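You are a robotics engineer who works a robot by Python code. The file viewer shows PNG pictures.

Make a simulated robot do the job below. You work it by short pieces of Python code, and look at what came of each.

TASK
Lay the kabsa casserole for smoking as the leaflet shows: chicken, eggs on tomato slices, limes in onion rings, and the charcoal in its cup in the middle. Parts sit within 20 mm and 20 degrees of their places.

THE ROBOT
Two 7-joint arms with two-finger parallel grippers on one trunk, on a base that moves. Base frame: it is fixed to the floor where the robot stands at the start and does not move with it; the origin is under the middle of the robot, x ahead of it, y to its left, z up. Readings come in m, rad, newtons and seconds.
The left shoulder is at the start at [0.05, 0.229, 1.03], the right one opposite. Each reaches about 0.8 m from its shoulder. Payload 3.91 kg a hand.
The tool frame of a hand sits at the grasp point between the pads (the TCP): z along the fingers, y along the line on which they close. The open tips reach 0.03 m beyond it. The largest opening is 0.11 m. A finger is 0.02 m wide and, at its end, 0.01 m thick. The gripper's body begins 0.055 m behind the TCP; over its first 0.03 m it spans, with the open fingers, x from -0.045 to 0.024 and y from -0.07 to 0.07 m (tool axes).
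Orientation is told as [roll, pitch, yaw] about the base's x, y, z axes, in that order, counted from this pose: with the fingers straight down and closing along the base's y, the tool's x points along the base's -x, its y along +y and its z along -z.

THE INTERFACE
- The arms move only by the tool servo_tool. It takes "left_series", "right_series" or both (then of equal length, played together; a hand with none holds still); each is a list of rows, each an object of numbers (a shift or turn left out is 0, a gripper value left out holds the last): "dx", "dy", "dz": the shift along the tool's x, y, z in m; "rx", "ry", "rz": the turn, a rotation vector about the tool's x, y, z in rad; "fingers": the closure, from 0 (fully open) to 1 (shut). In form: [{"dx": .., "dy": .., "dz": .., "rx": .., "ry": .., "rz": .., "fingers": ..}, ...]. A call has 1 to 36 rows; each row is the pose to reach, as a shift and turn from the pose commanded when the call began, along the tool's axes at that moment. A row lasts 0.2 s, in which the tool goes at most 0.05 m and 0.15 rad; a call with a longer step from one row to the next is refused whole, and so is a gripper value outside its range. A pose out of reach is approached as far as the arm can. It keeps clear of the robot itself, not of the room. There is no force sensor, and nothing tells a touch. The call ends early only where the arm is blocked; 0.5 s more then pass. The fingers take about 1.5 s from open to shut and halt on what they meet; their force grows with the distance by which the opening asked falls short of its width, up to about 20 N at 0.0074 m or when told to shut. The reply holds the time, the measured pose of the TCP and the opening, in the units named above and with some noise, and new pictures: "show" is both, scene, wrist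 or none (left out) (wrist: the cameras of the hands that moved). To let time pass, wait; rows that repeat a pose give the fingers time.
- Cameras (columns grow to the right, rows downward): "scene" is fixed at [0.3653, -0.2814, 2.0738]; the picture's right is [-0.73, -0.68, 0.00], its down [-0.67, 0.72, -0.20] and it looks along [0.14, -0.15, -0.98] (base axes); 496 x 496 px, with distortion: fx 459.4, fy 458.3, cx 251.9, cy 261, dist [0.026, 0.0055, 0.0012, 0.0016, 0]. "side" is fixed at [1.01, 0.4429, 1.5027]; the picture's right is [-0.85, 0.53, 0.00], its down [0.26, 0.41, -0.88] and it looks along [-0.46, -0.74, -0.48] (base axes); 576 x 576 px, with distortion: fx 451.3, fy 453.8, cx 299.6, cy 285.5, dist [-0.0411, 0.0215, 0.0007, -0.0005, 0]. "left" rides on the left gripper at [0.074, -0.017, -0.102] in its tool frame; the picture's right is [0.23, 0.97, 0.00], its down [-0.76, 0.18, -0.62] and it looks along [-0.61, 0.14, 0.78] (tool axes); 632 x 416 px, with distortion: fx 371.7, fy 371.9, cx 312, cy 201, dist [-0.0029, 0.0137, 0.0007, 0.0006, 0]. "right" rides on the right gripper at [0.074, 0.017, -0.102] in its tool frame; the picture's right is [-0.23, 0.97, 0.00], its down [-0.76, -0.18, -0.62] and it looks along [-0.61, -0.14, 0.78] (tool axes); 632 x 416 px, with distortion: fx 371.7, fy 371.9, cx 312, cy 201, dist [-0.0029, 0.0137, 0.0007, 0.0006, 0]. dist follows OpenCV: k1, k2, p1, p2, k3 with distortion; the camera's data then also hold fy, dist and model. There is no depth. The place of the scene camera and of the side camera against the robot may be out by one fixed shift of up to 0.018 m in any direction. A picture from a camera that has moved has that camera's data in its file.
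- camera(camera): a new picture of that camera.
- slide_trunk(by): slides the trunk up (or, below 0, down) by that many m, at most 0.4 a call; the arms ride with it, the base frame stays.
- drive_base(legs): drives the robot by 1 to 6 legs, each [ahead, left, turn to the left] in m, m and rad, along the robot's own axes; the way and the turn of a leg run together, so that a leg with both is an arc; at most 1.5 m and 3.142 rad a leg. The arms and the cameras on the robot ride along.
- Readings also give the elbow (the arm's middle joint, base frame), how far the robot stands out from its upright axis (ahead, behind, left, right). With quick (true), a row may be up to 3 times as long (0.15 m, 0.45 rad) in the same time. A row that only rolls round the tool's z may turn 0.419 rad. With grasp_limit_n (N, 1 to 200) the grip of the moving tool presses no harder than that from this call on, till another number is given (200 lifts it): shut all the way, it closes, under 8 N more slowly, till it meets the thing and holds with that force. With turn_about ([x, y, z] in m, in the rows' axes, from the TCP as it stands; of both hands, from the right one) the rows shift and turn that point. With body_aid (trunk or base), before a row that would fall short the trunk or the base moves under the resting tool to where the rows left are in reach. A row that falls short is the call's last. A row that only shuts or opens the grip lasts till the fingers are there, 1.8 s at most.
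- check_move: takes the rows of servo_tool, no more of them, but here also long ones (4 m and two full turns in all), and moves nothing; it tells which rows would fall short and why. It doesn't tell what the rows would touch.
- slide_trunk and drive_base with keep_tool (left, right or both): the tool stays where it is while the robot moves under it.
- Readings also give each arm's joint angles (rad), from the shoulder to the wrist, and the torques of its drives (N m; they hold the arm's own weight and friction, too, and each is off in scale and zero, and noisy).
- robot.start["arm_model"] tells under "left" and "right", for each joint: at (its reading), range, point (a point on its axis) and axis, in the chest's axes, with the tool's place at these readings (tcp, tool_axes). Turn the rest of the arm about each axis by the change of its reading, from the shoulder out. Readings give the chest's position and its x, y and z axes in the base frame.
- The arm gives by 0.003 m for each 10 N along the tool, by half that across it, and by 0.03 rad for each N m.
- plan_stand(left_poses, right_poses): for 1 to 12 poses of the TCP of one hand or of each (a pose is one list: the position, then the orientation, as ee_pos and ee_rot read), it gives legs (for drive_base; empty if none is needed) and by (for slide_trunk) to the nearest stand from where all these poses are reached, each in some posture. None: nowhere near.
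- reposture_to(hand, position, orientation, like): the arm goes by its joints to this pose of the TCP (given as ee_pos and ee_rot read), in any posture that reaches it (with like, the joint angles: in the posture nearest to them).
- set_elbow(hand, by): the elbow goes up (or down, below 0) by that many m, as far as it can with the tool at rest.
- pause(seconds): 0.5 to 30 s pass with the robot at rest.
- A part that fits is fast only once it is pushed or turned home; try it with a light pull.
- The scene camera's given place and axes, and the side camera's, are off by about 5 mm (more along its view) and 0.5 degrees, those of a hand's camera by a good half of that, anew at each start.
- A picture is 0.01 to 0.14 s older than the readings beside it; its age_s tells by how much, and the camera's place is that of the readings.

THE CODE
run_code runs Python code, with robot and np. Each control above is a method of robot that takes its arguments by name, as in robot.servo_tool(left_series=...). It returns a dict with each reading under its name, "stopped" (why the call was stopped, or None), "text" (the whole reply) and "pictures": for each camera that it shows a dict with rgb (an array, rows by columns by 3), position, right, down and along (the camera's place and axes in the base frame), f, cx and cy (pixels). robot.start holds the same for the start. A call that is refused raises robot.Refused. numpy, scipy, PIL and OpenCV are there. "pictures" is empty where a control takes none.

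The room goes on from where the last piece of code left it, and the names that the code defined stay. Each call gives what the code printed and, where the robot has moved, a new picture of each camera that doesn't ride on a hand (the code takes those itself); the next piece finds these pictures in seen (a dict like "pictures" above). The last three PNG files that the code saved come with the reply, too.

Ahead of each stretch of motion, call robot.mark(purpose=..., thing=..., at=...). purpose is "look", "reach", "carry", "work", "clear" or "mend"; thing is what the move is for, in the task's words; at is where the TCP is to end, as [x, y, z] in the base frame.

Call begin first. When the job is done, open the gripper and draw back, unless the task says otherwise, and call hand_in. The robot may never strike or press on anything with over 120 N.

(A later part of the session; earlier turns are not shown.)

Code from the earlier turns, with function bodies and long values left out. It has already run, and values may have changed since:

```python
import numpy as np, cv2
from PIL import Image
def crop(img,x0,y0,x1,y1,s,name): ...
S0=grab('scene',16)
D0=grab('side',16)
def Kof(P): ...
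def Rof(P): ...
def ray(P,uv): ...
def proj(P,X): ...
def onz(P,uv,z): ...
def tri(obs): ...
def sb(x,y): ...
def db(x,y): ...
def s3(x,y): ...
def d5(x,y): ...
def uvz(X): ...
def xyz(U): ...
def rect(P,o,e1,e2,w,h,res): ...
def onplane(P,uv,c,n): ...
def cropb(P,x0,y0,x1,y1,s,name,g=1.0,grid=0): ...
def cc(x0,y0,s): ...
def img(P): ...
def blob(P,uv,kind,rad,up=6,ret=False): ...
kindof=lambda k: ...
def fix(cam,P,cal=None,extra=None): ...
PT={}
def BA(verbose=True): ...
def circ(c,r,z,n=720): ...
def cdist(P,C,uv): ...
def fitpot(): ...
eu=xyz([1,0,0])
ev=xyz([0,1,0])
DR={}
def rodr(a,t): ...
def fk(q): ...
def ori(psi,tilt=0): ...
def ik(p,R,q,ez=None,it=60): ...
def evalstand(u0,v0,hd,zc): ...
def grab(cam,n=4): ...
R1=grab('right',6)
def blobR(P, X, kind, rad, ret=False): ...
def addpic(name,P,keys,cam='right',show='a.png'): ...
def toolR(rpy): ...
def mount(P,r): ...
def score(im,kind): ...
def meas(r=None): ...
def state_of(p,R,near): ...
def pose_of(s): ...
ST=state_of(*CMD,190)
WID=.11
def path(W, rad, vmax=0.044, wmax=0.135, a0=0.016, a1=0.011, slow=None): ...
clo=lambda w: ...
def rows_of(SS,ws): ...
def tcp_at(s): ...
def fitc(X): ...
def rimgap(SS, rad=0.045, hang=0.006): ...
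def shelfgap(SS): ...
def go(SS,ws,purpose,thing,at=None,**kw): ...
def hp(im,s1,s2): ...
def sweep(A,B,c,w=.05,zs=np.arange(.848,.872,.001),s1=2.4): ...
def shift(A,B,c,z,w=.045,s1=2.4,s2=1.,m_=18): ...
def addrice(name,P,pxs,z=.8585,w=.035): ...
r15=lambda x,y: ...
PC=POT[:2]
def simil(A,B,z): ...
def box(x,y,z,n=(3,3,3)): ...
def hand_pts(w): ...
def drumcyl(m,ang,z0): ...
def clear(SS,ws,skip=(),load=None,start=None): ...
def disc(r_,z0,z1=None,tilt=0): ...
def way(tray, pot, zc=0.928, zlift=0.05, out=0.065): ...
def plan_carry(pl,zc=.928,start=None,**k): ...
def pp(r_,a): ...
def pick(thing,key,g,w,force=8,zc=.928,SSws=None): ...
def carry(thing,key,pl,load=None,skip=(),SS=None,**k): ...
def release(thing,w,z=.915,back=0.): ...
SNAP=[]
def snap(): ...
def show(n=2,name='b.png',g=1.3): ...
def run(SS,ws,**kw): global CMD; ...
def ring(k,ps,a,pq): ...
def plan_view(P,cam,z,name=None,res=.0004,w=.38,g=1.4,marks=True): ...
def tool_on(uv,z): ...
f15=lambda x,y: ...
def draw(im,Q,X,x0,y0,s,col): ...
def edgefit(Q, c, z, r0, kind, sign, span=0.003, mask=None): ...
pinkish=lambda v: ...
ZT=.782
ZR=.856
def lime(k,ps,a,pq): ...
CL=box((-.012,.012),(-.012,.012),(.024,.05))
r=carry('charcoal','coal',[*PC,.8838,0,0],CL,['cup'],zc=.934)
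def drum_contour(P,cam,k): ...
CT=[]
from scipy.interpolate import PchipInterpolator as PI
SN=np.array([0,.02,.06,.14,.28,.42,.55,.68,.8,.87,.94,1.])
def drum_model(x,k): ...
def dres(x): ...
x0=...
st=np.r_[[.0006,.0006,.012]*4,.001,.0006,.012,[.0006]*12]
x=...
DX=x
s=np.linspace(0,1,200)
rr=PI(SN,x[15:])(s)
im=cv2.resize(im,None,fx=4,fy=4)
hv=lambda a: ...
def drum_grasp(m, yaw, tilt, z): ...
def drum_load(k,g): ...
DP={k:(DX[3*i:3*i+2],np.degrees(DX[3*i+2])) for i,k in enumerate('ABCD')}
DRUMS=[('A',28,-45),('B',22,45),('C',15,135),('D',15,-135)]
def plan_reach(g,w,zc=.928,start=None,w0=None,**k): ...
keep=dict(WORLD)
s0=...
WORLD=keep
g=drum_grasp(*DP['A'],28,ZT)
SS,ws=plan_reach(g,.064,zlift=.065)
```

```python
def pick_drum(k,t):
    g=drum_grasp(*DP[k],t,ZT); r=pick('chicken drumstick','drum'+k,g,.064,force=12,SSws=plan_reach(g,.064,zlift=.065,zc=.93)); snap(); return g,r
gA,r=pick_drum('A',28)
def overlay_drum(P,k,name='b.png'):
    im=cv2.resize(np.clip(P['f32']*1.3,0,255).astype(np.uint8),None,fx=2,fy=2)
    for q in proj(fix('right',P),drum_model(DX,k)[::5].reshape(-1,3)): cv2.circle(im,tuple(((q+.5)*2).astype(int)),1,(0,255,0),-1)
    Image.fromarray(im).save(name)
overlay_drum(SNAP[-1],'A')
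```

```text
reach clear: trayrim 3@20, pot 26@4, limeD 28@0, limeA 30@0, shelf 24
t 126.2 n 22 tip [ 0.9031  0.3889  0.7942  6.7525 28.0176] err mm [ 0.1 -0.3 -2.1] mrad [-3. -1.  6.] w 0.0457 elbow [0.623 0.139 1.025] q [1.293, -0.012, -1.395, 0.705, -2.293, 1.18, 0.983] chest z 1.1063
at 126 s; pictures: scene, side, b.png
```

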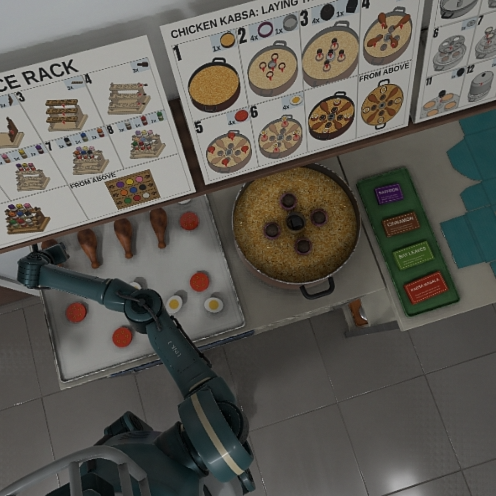

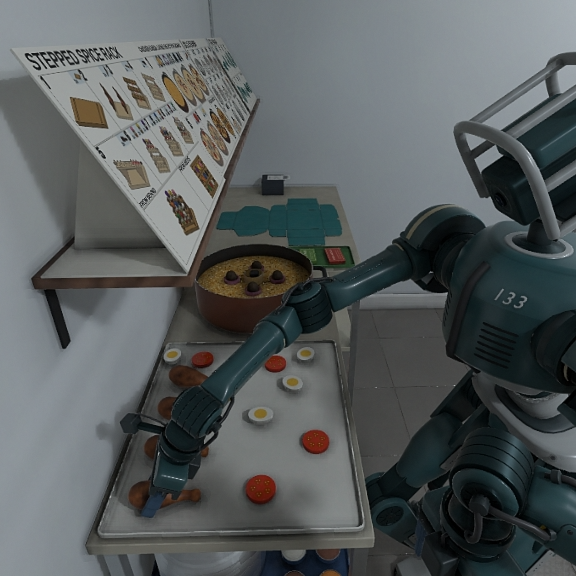

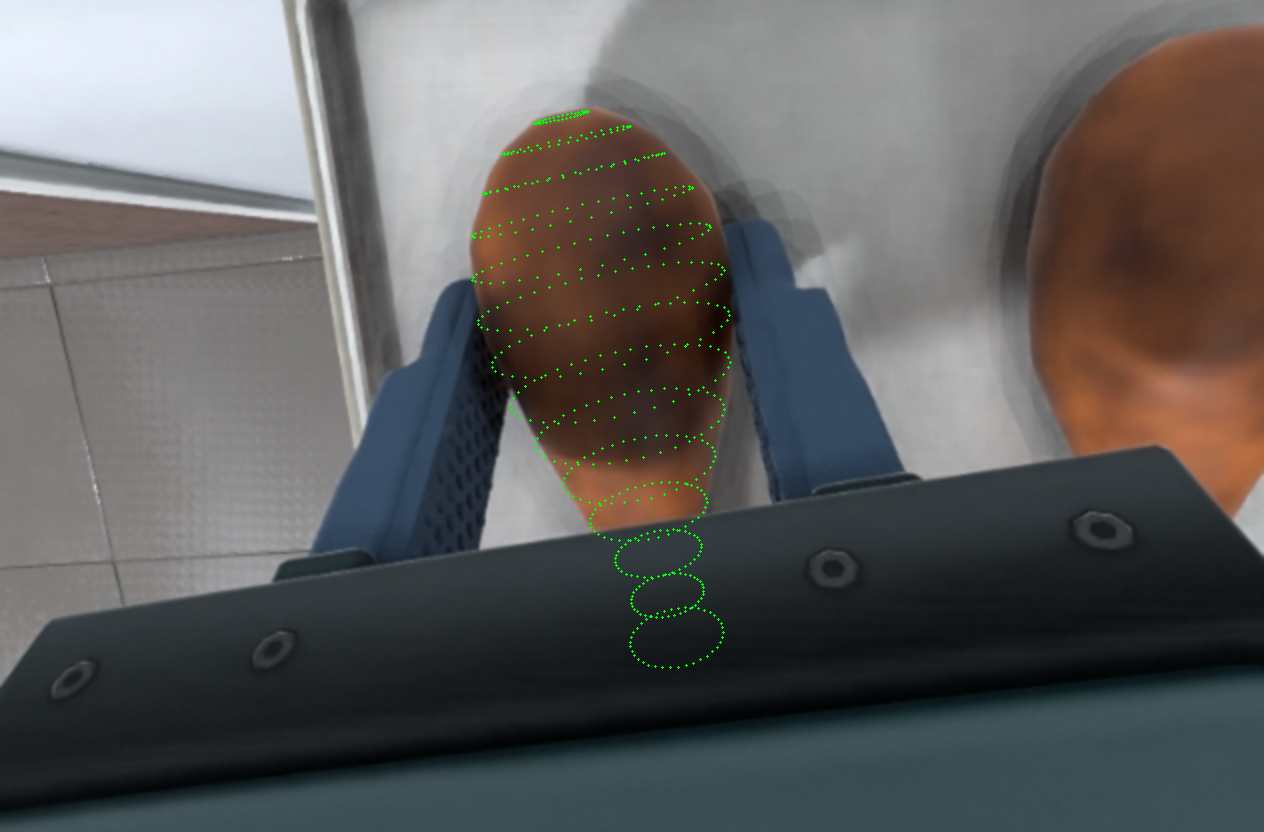

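```python
plA=drum_grasp(pp(.127,-45),-45,28,ZR+.0003); LA=drum_load('A',gA)
W,rad=way(ST,plA,.936,zlift=.075); print(np.round(W,3))
SS=path(W[:3],rad[:1],a1=.016); print(clear(SS,[.046]*len(SS),['drumA'],LA))
r=go(SS,[None]*len(SS),'carry','chicken drumstick',at=plA,grasp_limit_n=15); snap()
def overlay_load(P,cam,L,s=2):
    p,R=meas(); im=cv2.resize(np.clip(P['f32']*1.4,0,255).astype(np.uint8),None,fx=s,fy=s,interpolation=cv2.INTER_CUBIC); Q=proj(fix(cam,P),p+L@R.T)
    for q in Q: cv2.circle(im,tuple(((q+.5)*s).astype(int)),1,(0,255,0),-1)
    return im,(Q.mean(0)*s).astype(int)
Image.fromarray(overlay_load(SNAP[-1],'right',LA)[0]).save('b.png')
im,c=overlay_load(grab('side',2),'side',LA,6); Image.fromarray(im[c[1]-400:c[1]+300,c[0]-400:c[0]+400]).save('a.png')
```

```text
[[  0.903   0.389   0.796   6.396  28.   ]
 [  0.903   0.389   0.881   6.396  28.   ]
 [  0.872  -0.074   0.936 -24.855  28.   ]
 [  0.852  -0.373   0.936 -45.     28.   ]
 [  0.852  -0.373   0.871 -45.     28.   ]]
trayrim 12@0, drumB 40@0, pot 44@14, wall 52@0, shelf 40
t 129.6 n 15 tip [  0.8739  -0.0743   0.937  -24.8852  27.9603] err mm [ 1.9 -0.2  1. ] mrad [ 2. -0. -1.] w 0.0446 elbow [ 0.539 -0.209  1.081] q [1.307, 1.222, -1.157, 1.667, -2.086, 1.529, 1.115] chest z 1.1063
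at 130 s; pictures: scene, side, b.png, a.png
```

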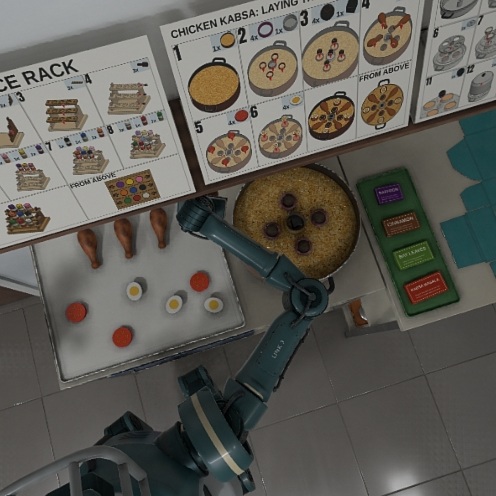

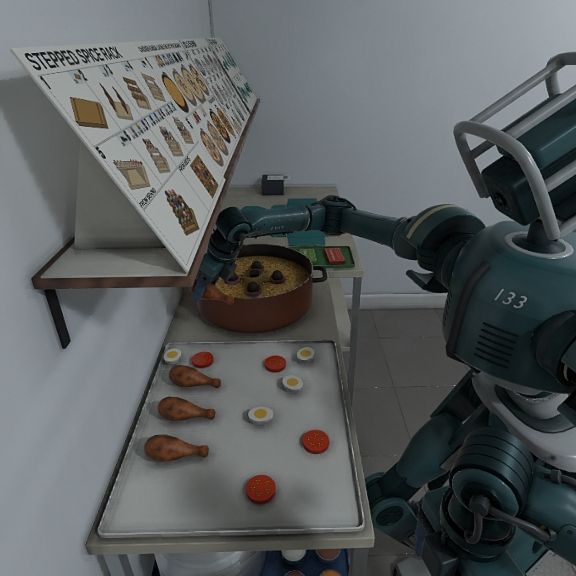

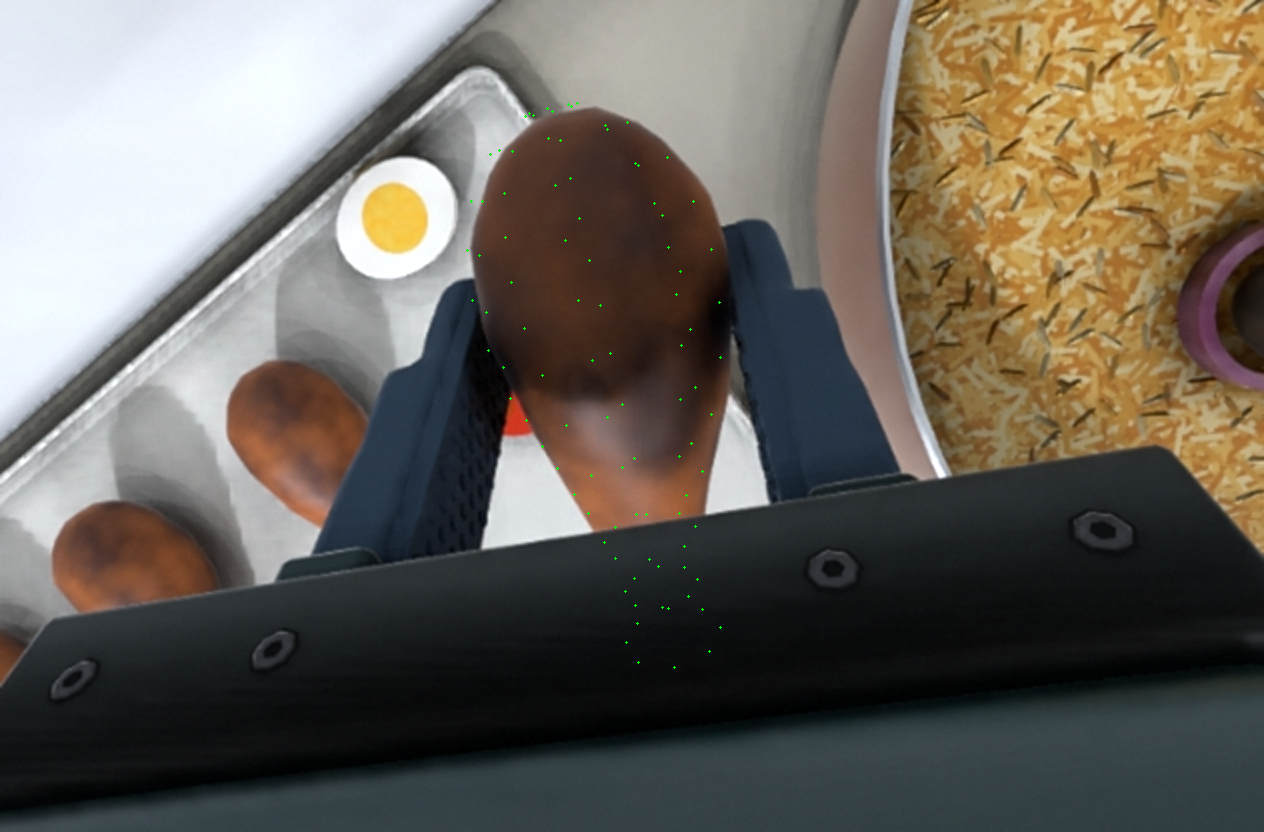

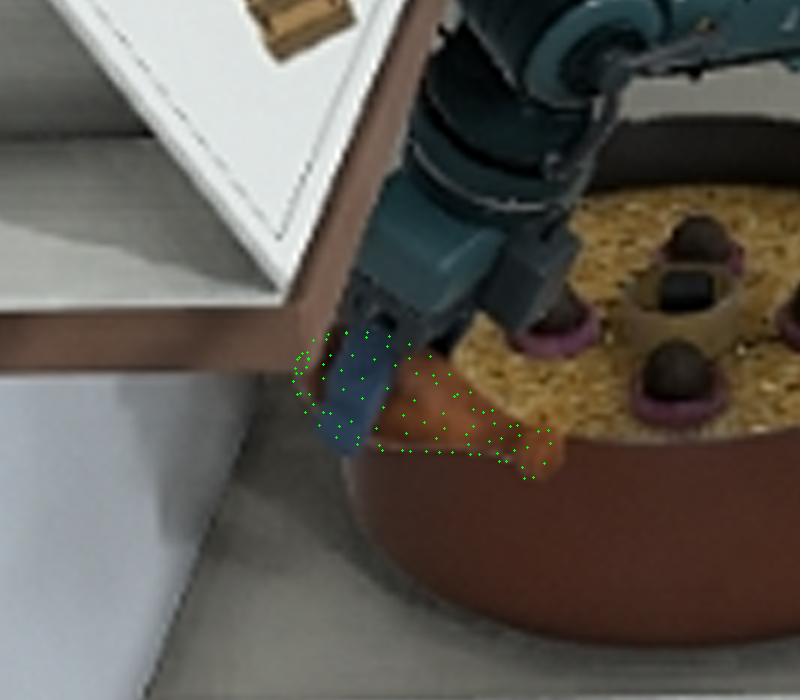

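```python
EGGPIC=SNAP[-1]
plA=drum_grasp(pp(.128,-45),-45,28,ZR-.0005); ov=plA.copy(); ov[2]=.936
SS=path([ST,ov,plA],.035,a1=.007)
r=carry('chicken drumstick','drumA',plA,LA,SS=SS); snap()
release('chicken drumstick',.064,.925); snap(); show(2); WORLD['drumA']=drumcyl(pp(.127,-45),-45,ZR)
plan_view(SNAP[-1],'right',ZR+.022,'a.png')
```

```text
carry clear: pot 8@10, ringA 13@12, ringC 13@12, limeB 20@10, shelf 40
t 132.6 n 13 tip [  0.8518  -0.3728   0.8695 -44.9417  28.1322] err mm [-1.1  0.6 -0.3] mrad [ 1. -4.  1.] w 0.0446 elbow [ 0.483 -0.247  1.088] q [1.084, 1.445, -1.141, 1.056, -1.923, 1.119, 0.761] chest z 1.1063
t 134.5 n 5 tip [  0.8521  -0.3742   0.9259 -44.8844  28.1322] err mm [-0.9 -0.7  0.9] mrad [ 1. -4.  2.] w 0.064 elbow [ 0.483 -0.248  1.096] q [1.189, 1.452, -1.065, 1.066, -1.979, 1.278, 0.705] chest z 1.1063
at 135 s; pictures: scene, side, b.png, a.png
```

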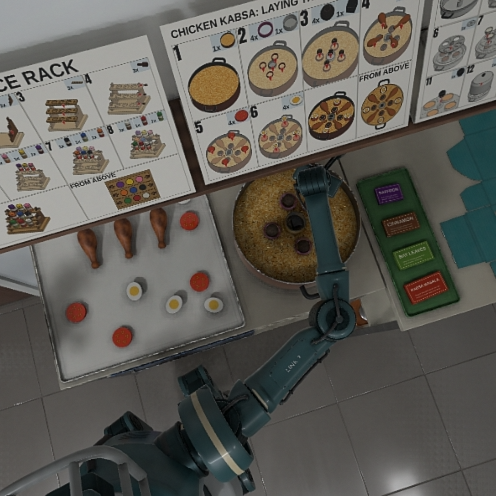

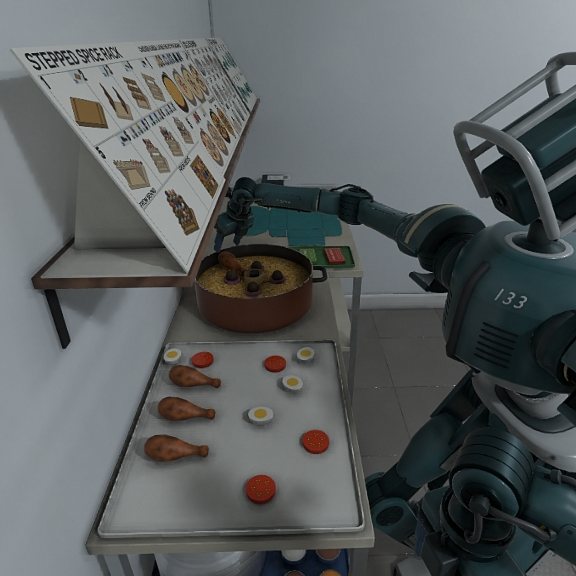

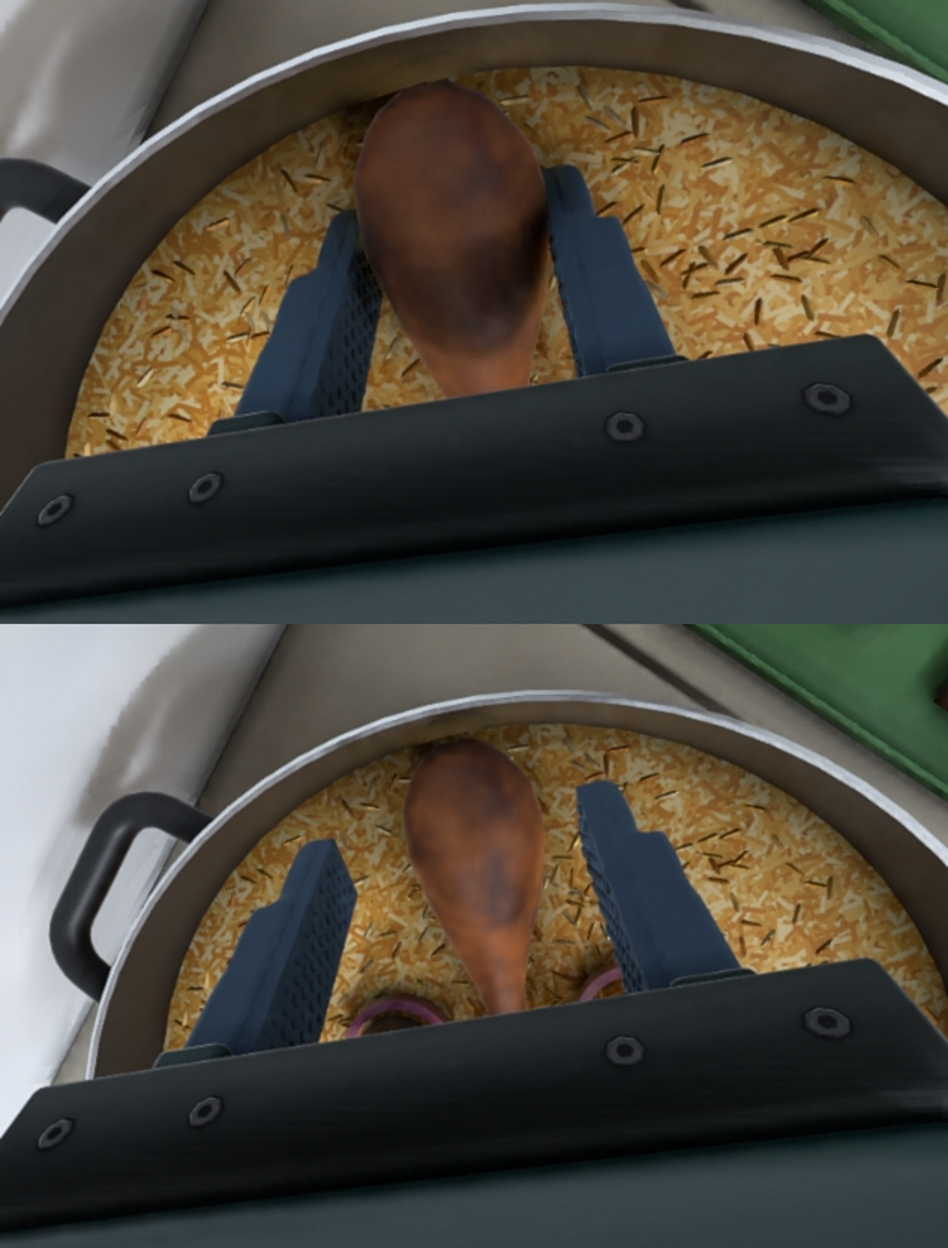

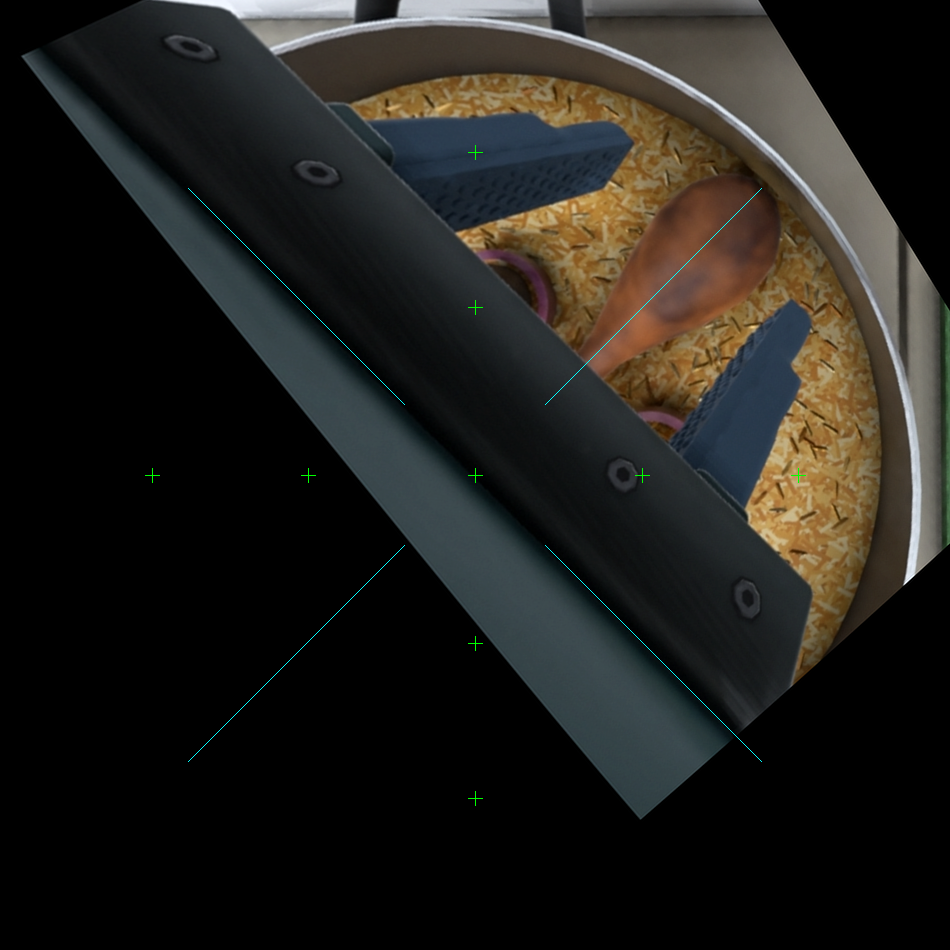

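```python
def drum(k,t,a):
    g=drum_grasp(*DP[k],t,ZT); r=pick('chicken drumstick','drum'+k,g,.064,force=15,SSws=plan_reach(g,.064,zlift=.065,zc=.932)); snap()
    assert .042<r['right_width']<.05
    pl=drum_grasp(pp(.1265,a),a,t,ZR); L=drum_load(k,g)
    W,rad=way(ST,pl,.936,zlift=.075); SS=path(W,rad,a1=.007)
    r=carry('chicken drumstick','drum'+k,pl,L,SS=SS); snap(); assert r['right_width']>.042
    release('chicken drumstick',.064,.925); snap(); WORLD['drum'+k]=drumcyl(pp(.127,a),a,ZR)
drum('B',22,45); show(3); plan_view(SNAP[-1],'right',ZR+.022,'a.png')
```

```text
reach clear: drumA 15@1, pot 27@5, drumC 31@20, limeB 34@3, shelf 41
t 140.3 n 22 tip [ 0.9013  0.2854  0.796   1.2308 22.0016] err mm [-1.3  0.   0.2] mrad [ 2.  0. -1.] w 0.0455 elbow [0.637 0.041 1.009] q [1.227, 0.29, -1.278, 1.031, -2.269, 1.344, 1.004] chest z 1.1066
carry clear: pot 9@16, ringA 13@18, ringD 13@18, cup 19@17, shelf 30
t 144.6 n 19 tip [ 0.8508 -0.1932  0.8702 44.9005 21.8297] err mm [-0.2 -0.6  0.4] mrad [-1.  3. -2.] w 0.0454 elbow [ 0.491 -0.241  1.079] q [1.016, 1.4, -0.995, 1.173, -1.398, 1.285, -0.785] chest z 1.1066
t 146.3 n 5 tip [ 0.8509 -0.1922  0.9238 44.8579 21.8297] err mm [-0.1  0.5 -1.2] mrad [-2.  2. -2.] w 0.0644 elbow [ 0.492 -0.243  1.086] q [1.124, 1.396, -0.937, 1.176, -1.457, 1.438, -0.744] chest z 1.1066
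at 146 s; pictures: scene, side, b.png, a.png
```

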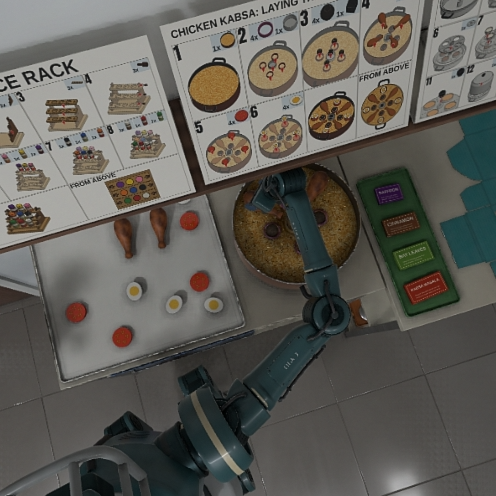

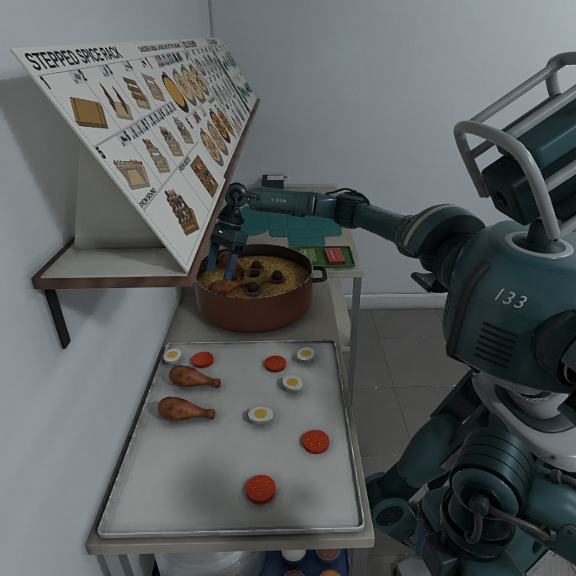

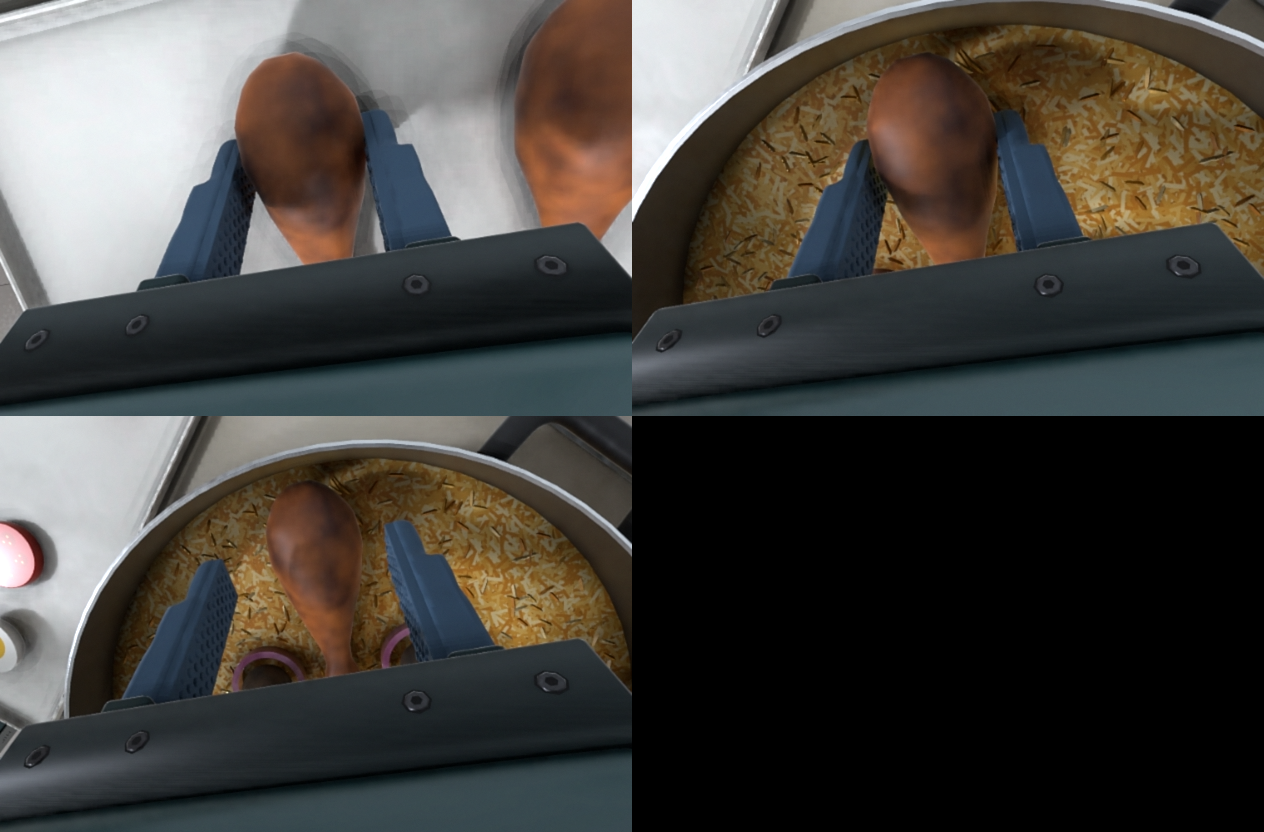

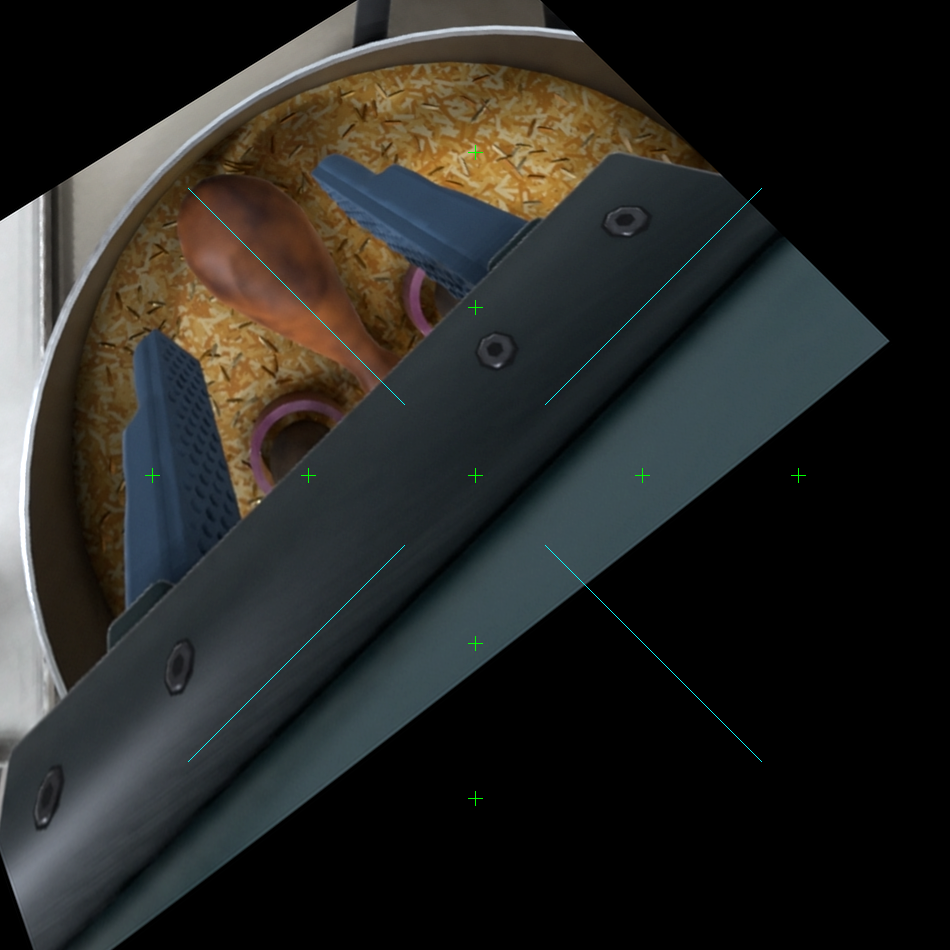

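```python
drum('C',15,135); show(3); plan_view(SNAP[-1],'right',ZR+.022,'a.png')
```

```text
reach clear: drumB 16@0, wall 22@11, pot 26@2, drumD 31@13, shelf 34
t 150.6 n 16 tip [ 0.9015  0.1829  0.7959 -3.6419 15.0115] err mm [-0.5  1.   0.5] mrad [-5.  0. -1.] w 0.0455 elbow [ 0.632 -0.029  1.015] q [1.201, 0.52, -1.218, 1.145, -2.14, 1.426, 0.935] chest z 1.1068
carry clear: pot 9@22, ringD 13@24, ringB 13@24, cup 19@24, shelf 28
t 155.9 n 25 tip [  0.6732  -0.194    0.8695 135.0284  14.8969] err mm [ 0.4 -0.4  0.1] mrad [-3.  1.  0.] w 0.0452 elbow [ 0.421 -0.27   1.127] q [0.97, 1.702, -1.127, 1.595, -1.286, 1.566, -2.176] chest z 1.1072
t 157.7 n 5 tip [  0.6722  -0.1925   0.9255 134.8825  14.9542] err mm [-0.8  1.   0.5] mrad [ 1. -3. -2.] w 0.0644 elbow [ 0.415 -0.272  1.127] q [1.031, 1.716, -0.998, 1.597, -1.274, 1.747, -2.136] chest z 1.1027
at 158 s; pictures: scene, side, b.png, a.png
```

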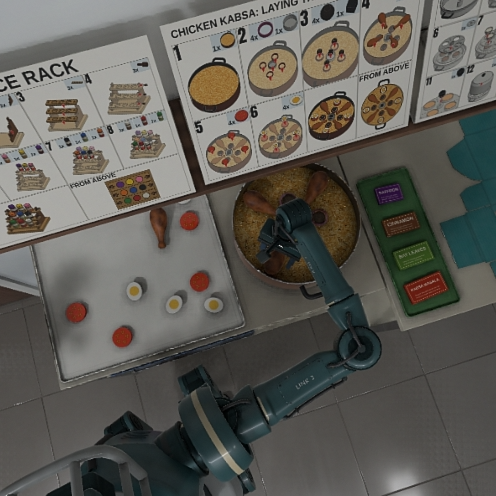

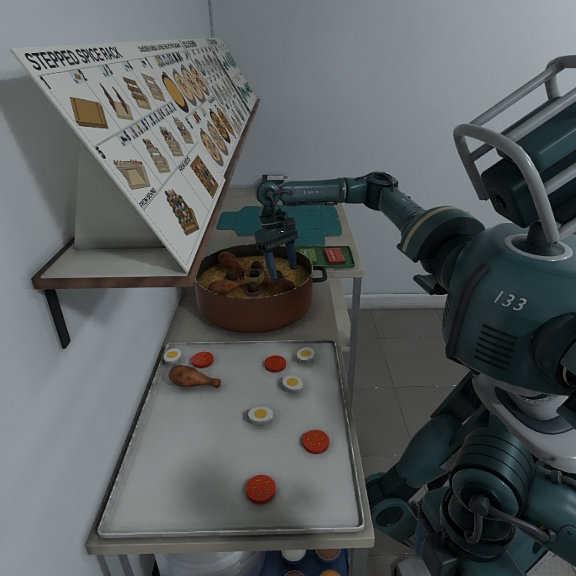

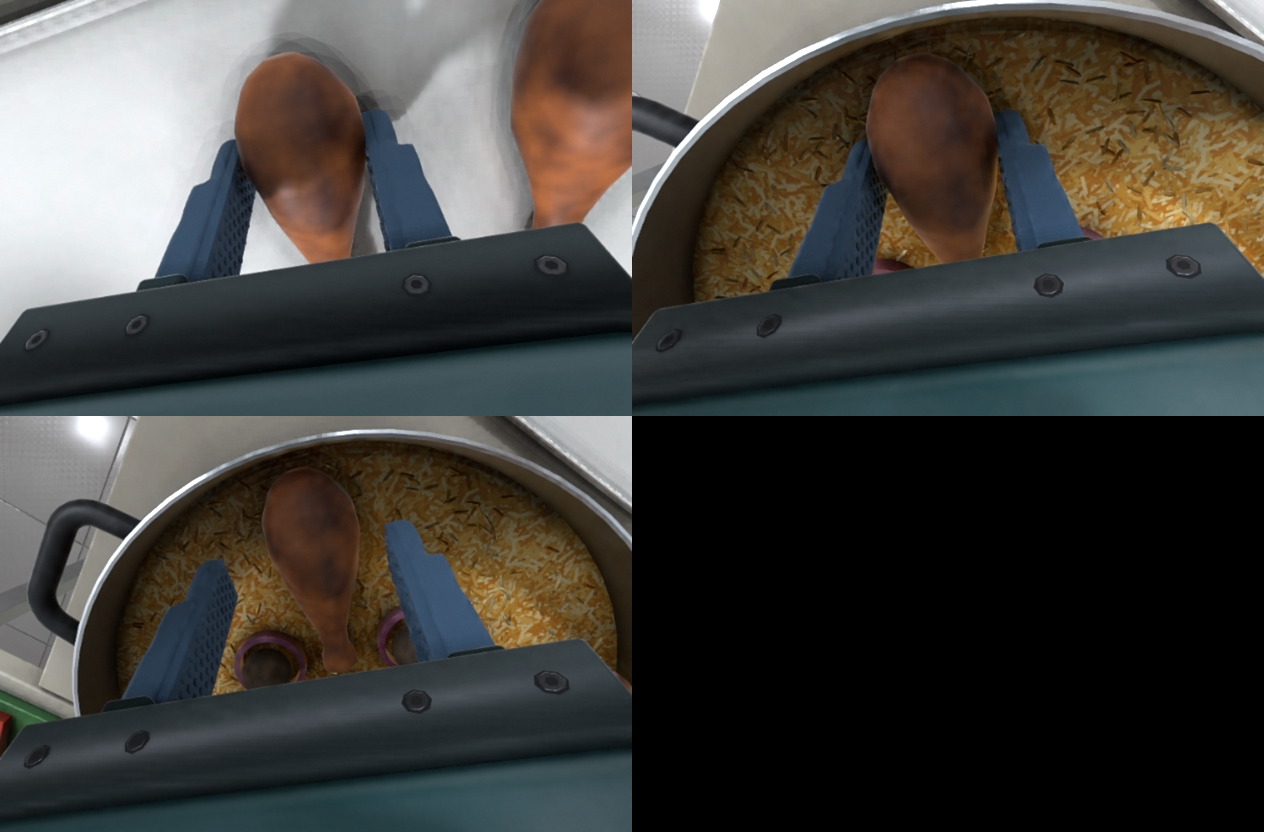

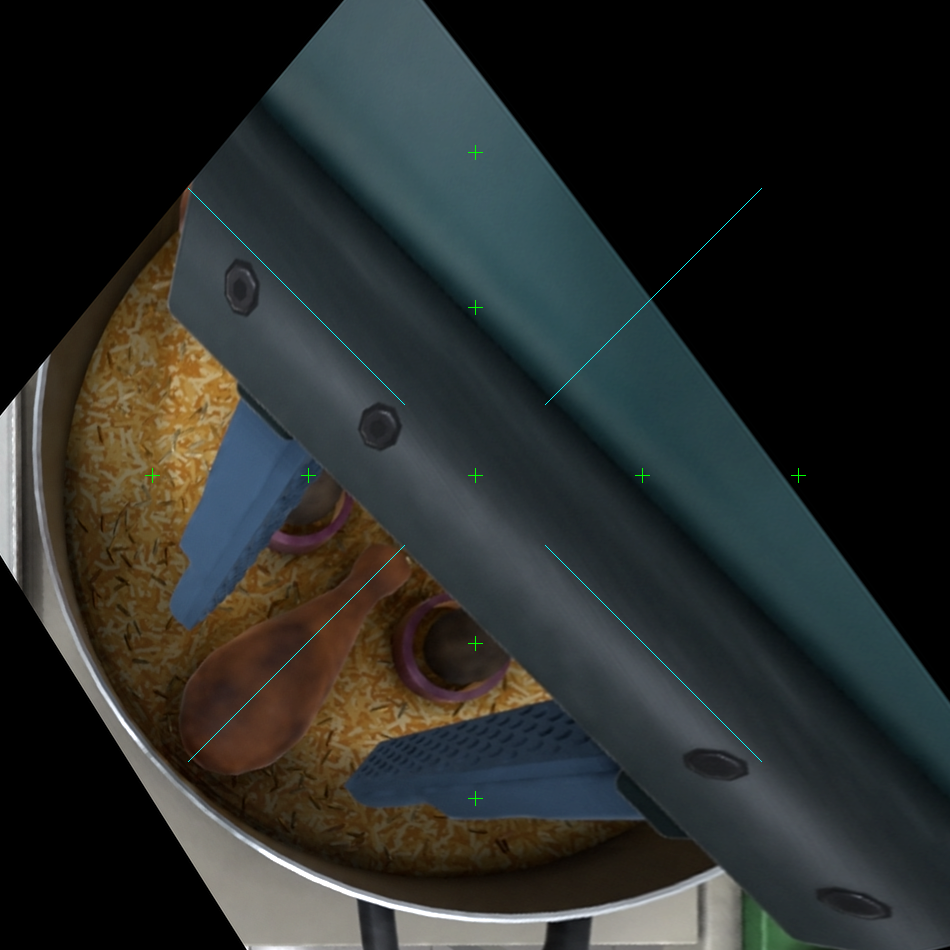

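```python
drum('D',15,-135); show(3); plan_view(SNAP[-1],'right',ZR+.022,'a.png')
```

```text
reach clear: tomD 17@23, drumC 17@1, wall 22@21, pot 28@6, shelf 30
t 163.9 n 25 tip [ 0.9021  0.0776  0.7962 -8.3805 14.7823] err mm [-0.1 -1.   0.8] mrad [1. 4. 2.] w 0.0455 elbow [ 0.608 -0.1    1.019] q [1.141, 0.757, -1.173, 1.257, -2.091, 1.398, 0.894] chest z 1.1099
carry clear: pot 9@21, ringB 13@23, ringC 13@23, cup 19@22, shelf 22
t 169.0 n 24 tip [   0.673    -0.3706    0.8693 -134.7029   14.9542] err mm [ 0.   0.2 -0.1] mrad [-0. -1.  5.] w 0.0454 elbow [ 0.421 -0.27   1.127] q [0.967, 1.693, -1.147, 1.26, -1.656, 1.583, 2.231] chest z 1.1064
t 170.9 n 5 tip [   0.6726   -0.37      0.9247 -134.6737   14.8396] err mm [-0.4  0.9 -0.3] mrad [-0. -4.  6.] w 0.0642 elbow [ 0.418 -0.269  1.13 ] q [1.012, 1.705, -1.009, 1.264, -1.716, 1.754, 2.201] chest z 1.1063
at 171 s; pictures: scene, side, b.png, a.png
```

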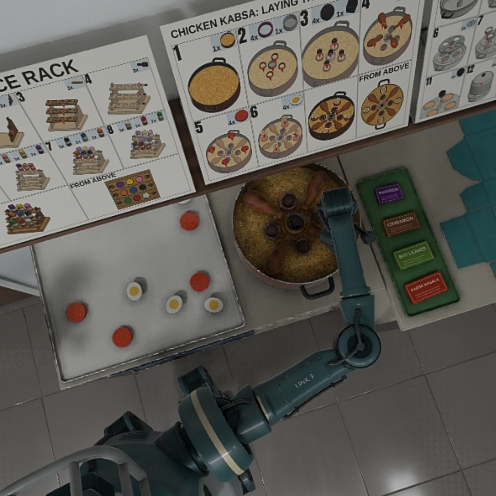

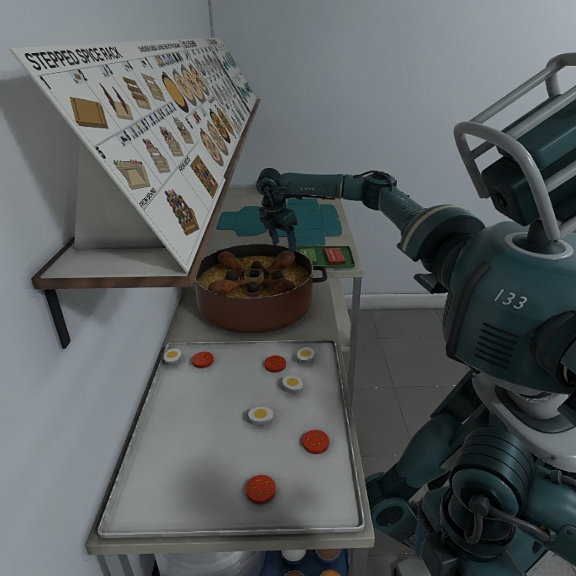

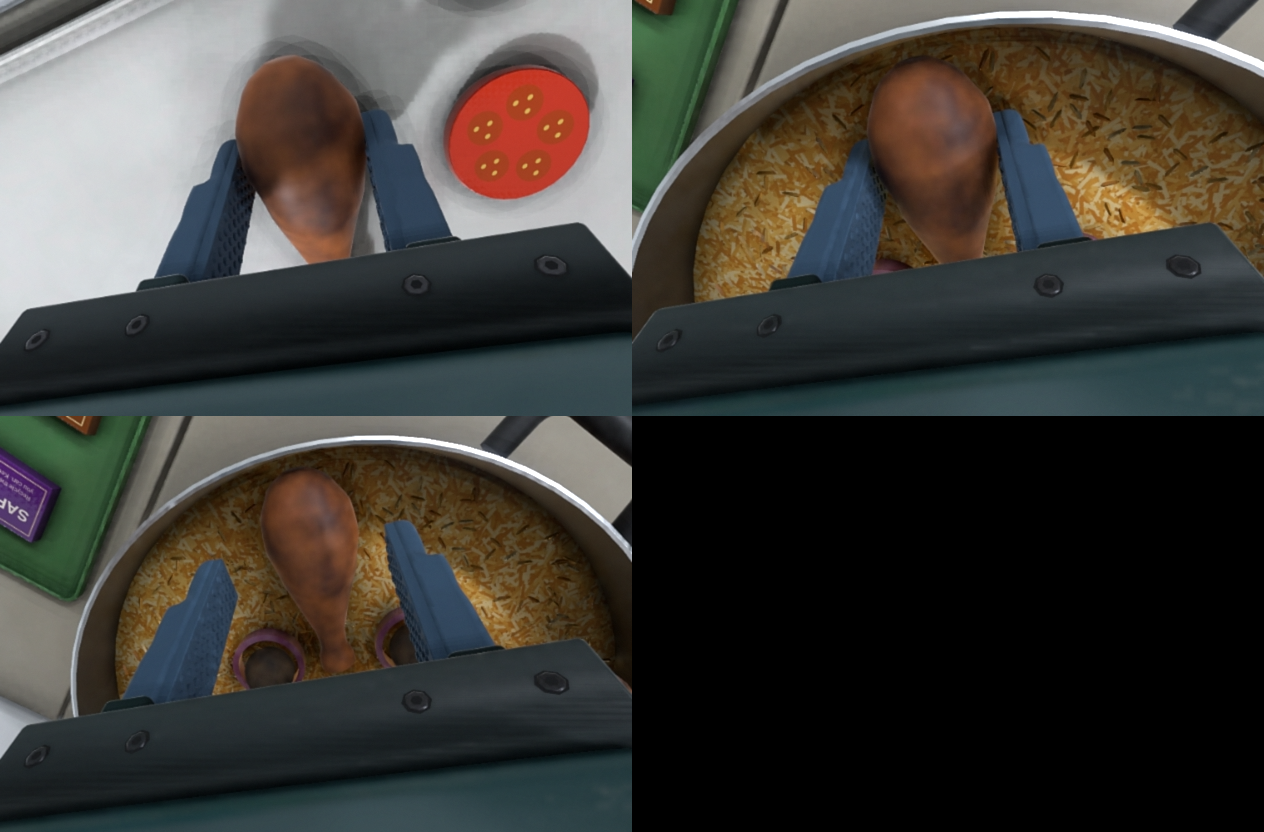

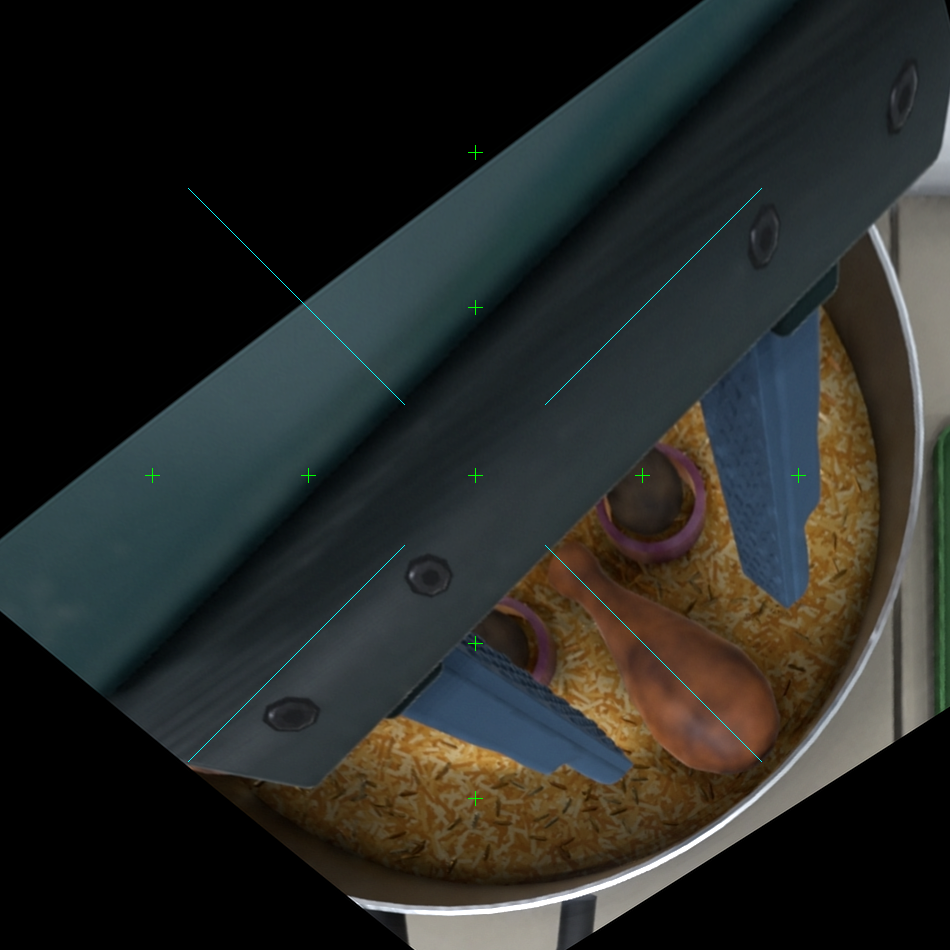

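```python
def tom_grasp(c,psi,tilt,z):
    t=np.radians(tilt); return np.r_[c+hv(psi)*(.009*np.sin(t)),z+.0028+.008*np.sin(t),psi,tilt]
def tom_load(g,c,z,r_=.027,h=.009):
    p,R=pose_of(g); return (np.vstack([circ(c,r_,z,17),circ(c,r_,z+h,17)])-p)@R
TOMS=[('tomC',-38,15,-90,-88),('tomD',0,20,0,0),('tomB',20,0,180,2),('tomA',70,0,90,86)]
s0=ST.copy()
for k,ps,t,a,pq in TOMS:
    c=uvz(PT[k])[:2]; g=tom_grasp(c,ps,t,ZT); pl=tom_grasp(pp(.129,a),pq,t,ZR+.0003)
    SS,ws=plan_reach(g,.072,start=s0); print(k,'reach',len(SS),clear(SS,ws,[k],start=s0))
    SS=plan_carry(pl,start=g,zc=.93); print('  carry',len(SS),clear(SS,[.066]*len(SS),[k],tom_load(g,c,ZT),start=g)); s0=np.array(pl); s0[2]=.922
k,ps,t,a,pq=TOMS[0]; c=uvz(PT[k])[:2]; g=tom_grasp(c,ps,t,ZT)
r=pick('tomato slice',k,g,.072,force=8,zc=.93); snap(); show(1)
```

```text
tomC reach 18 eggC 8@17, drumC 18@6, drumD 20@1, pot 26@7, shelf 57
  carry 18 eggC 11@0, ringC 11@16, pot 13@15, drumC 20@8, shelf 32
tomD reach 18 trayrim 11@17, drumB 16@6, pot 18@11, drumA 19@2, shelf 34
  carry 14 ringA 11@12, pot 13@11, trayrim 16@0, drumB 18@6, shelf 33
tomB reach 20 drumB 13@1, pot 24@4, drumA 34@0, limeB 34@2, shelf 33
  carry 19 ringB 11@17, pot 13@15, limeC 19@16, drumC 21@12, shelf 120
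tomA reach 21 drumC 18@2, pot 26@2, drumD 34@0, limeC 42@2, shelf 94
  carry 19 pot 11@15, ringD 12@17, limeD 19@16, drumB 24@16, shelf 23
reach clear: eggC 8@17, drumC 19@6, drumD 20@1, pot 28@7, shelf 57
t 176.6 n 19 tip [  0.6972   0.013    0.7857 -37.8157  15.0115] err mm [ 0.  -1.  -1.1] mrad [ 1. -1.  3.] w 0.0494 elbow [ 0.521 -0.217  1.04 ] q [0.909, 1.239, -1.21, 2.14, -2.143, 1.525, 1.854] chest z 1.1071
at 177 s; pictures: scene, side, b.png
```

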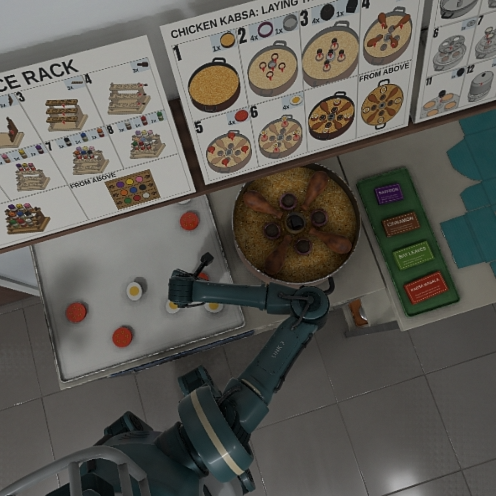

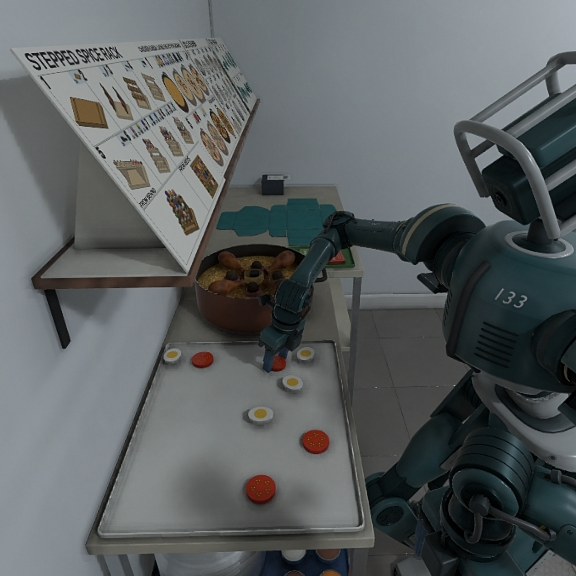

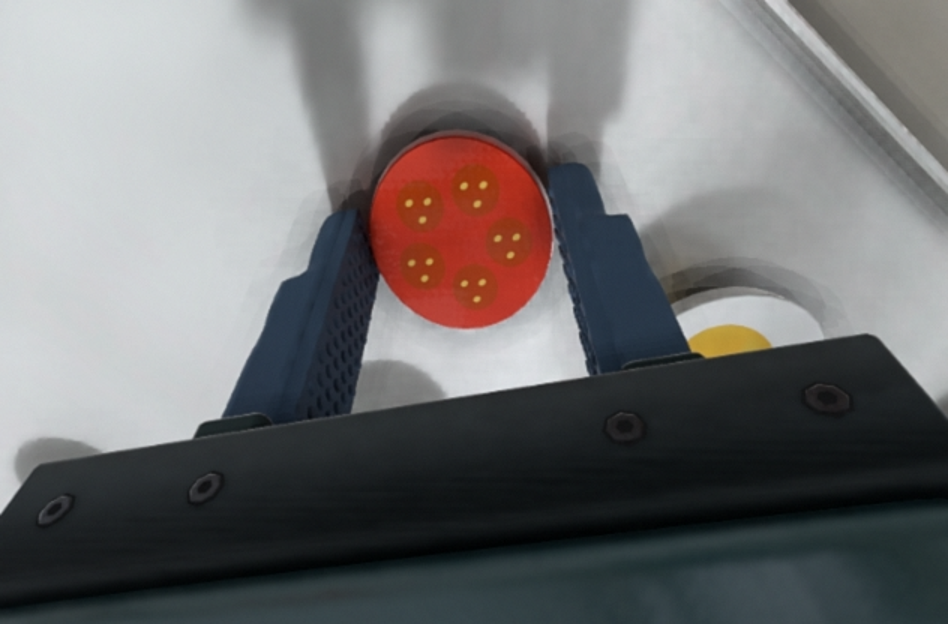

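```python
TP={}
def tom_place(k,g,t,a,pq):
    c=uvz(PT[k])[:2]; pl=tom_grasp(pp(.129,a),pq,t,ZR+.0003)
    r=carry('tomato slice',k,pl,tom_load(g,c,ZT),zc=.93); snap(); assert r['right_width']>.046
    release('tomato slice',.068,.923); P=snap(); WORLD[k]=[(*pp(.129,a),.027,ZR+.009)]
    Q=fix('right',P); X=xyz([*pp(.129,a),ZR+.009]); im=rect(Q,X,-ev,-eu,.08,.08,.0002).astype(np.float32)
    m=(((im[...,0]-im[...,1])/(im[...,0]+im[...,1]+10))>.42).astype(np.uint8); m=cv2.morphologyEx(m,cv2.MORPH_OPEN,np.ones((9,9),np.uint8))
    c_=max(cv2.findContours(m,cv2.RETR_EXTERNAL,cv2.CHAIN_APPROX_NONE)[0],key=cv2.contourArea); (x,y),(a_,b_),an=cv2.fitEllipse(cv2.convexHull(c_))
    TP[a]=pp(.129,a)+[-(y-200)*.0002,-(x-200)*.0002]; print('slice off mm',((TP[a]-pp(.129,a))*1000).round(1),'size',round(a_*.2,1),round(b_*.2,1))
tom_place(k,g,t,a,pq); show(2)
```

```text
carry clear: ringC 11@16, pot 13@15, eggC 14@0, drumC 20@8, shelf 32
t 180.7 n 18 tip [  0.7619  -0.414    0.8609 -88.0912  15.1834] err mm [ 0.2 -0.5 -0.2] mrad [-3. -3. -2.] w 0.0421 elbow [ 0.48  -0.25   1.086] q [0.96, 1.454, -0.967, 0.888, -1.871, 1.44, 1.267] chest z 1.1082
Traceback (most recent call last):
  File "code50", line 11, in <module>
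    tom_place(k,g,t,a,pq); show(2)
    ~~~~~~~~~^^^^^^^^^^^^
  File "code50", line 5, in tom_place
    r=carry('tomato slice',k,pl,tom_load(g,c,ZT),zc=.93); snap(); assert r['right_width']>.046
                                                                         ^^^^^^^^^^^^^^^^^^^^^
AssertionError
at 181 s; pictures: scene, side
```

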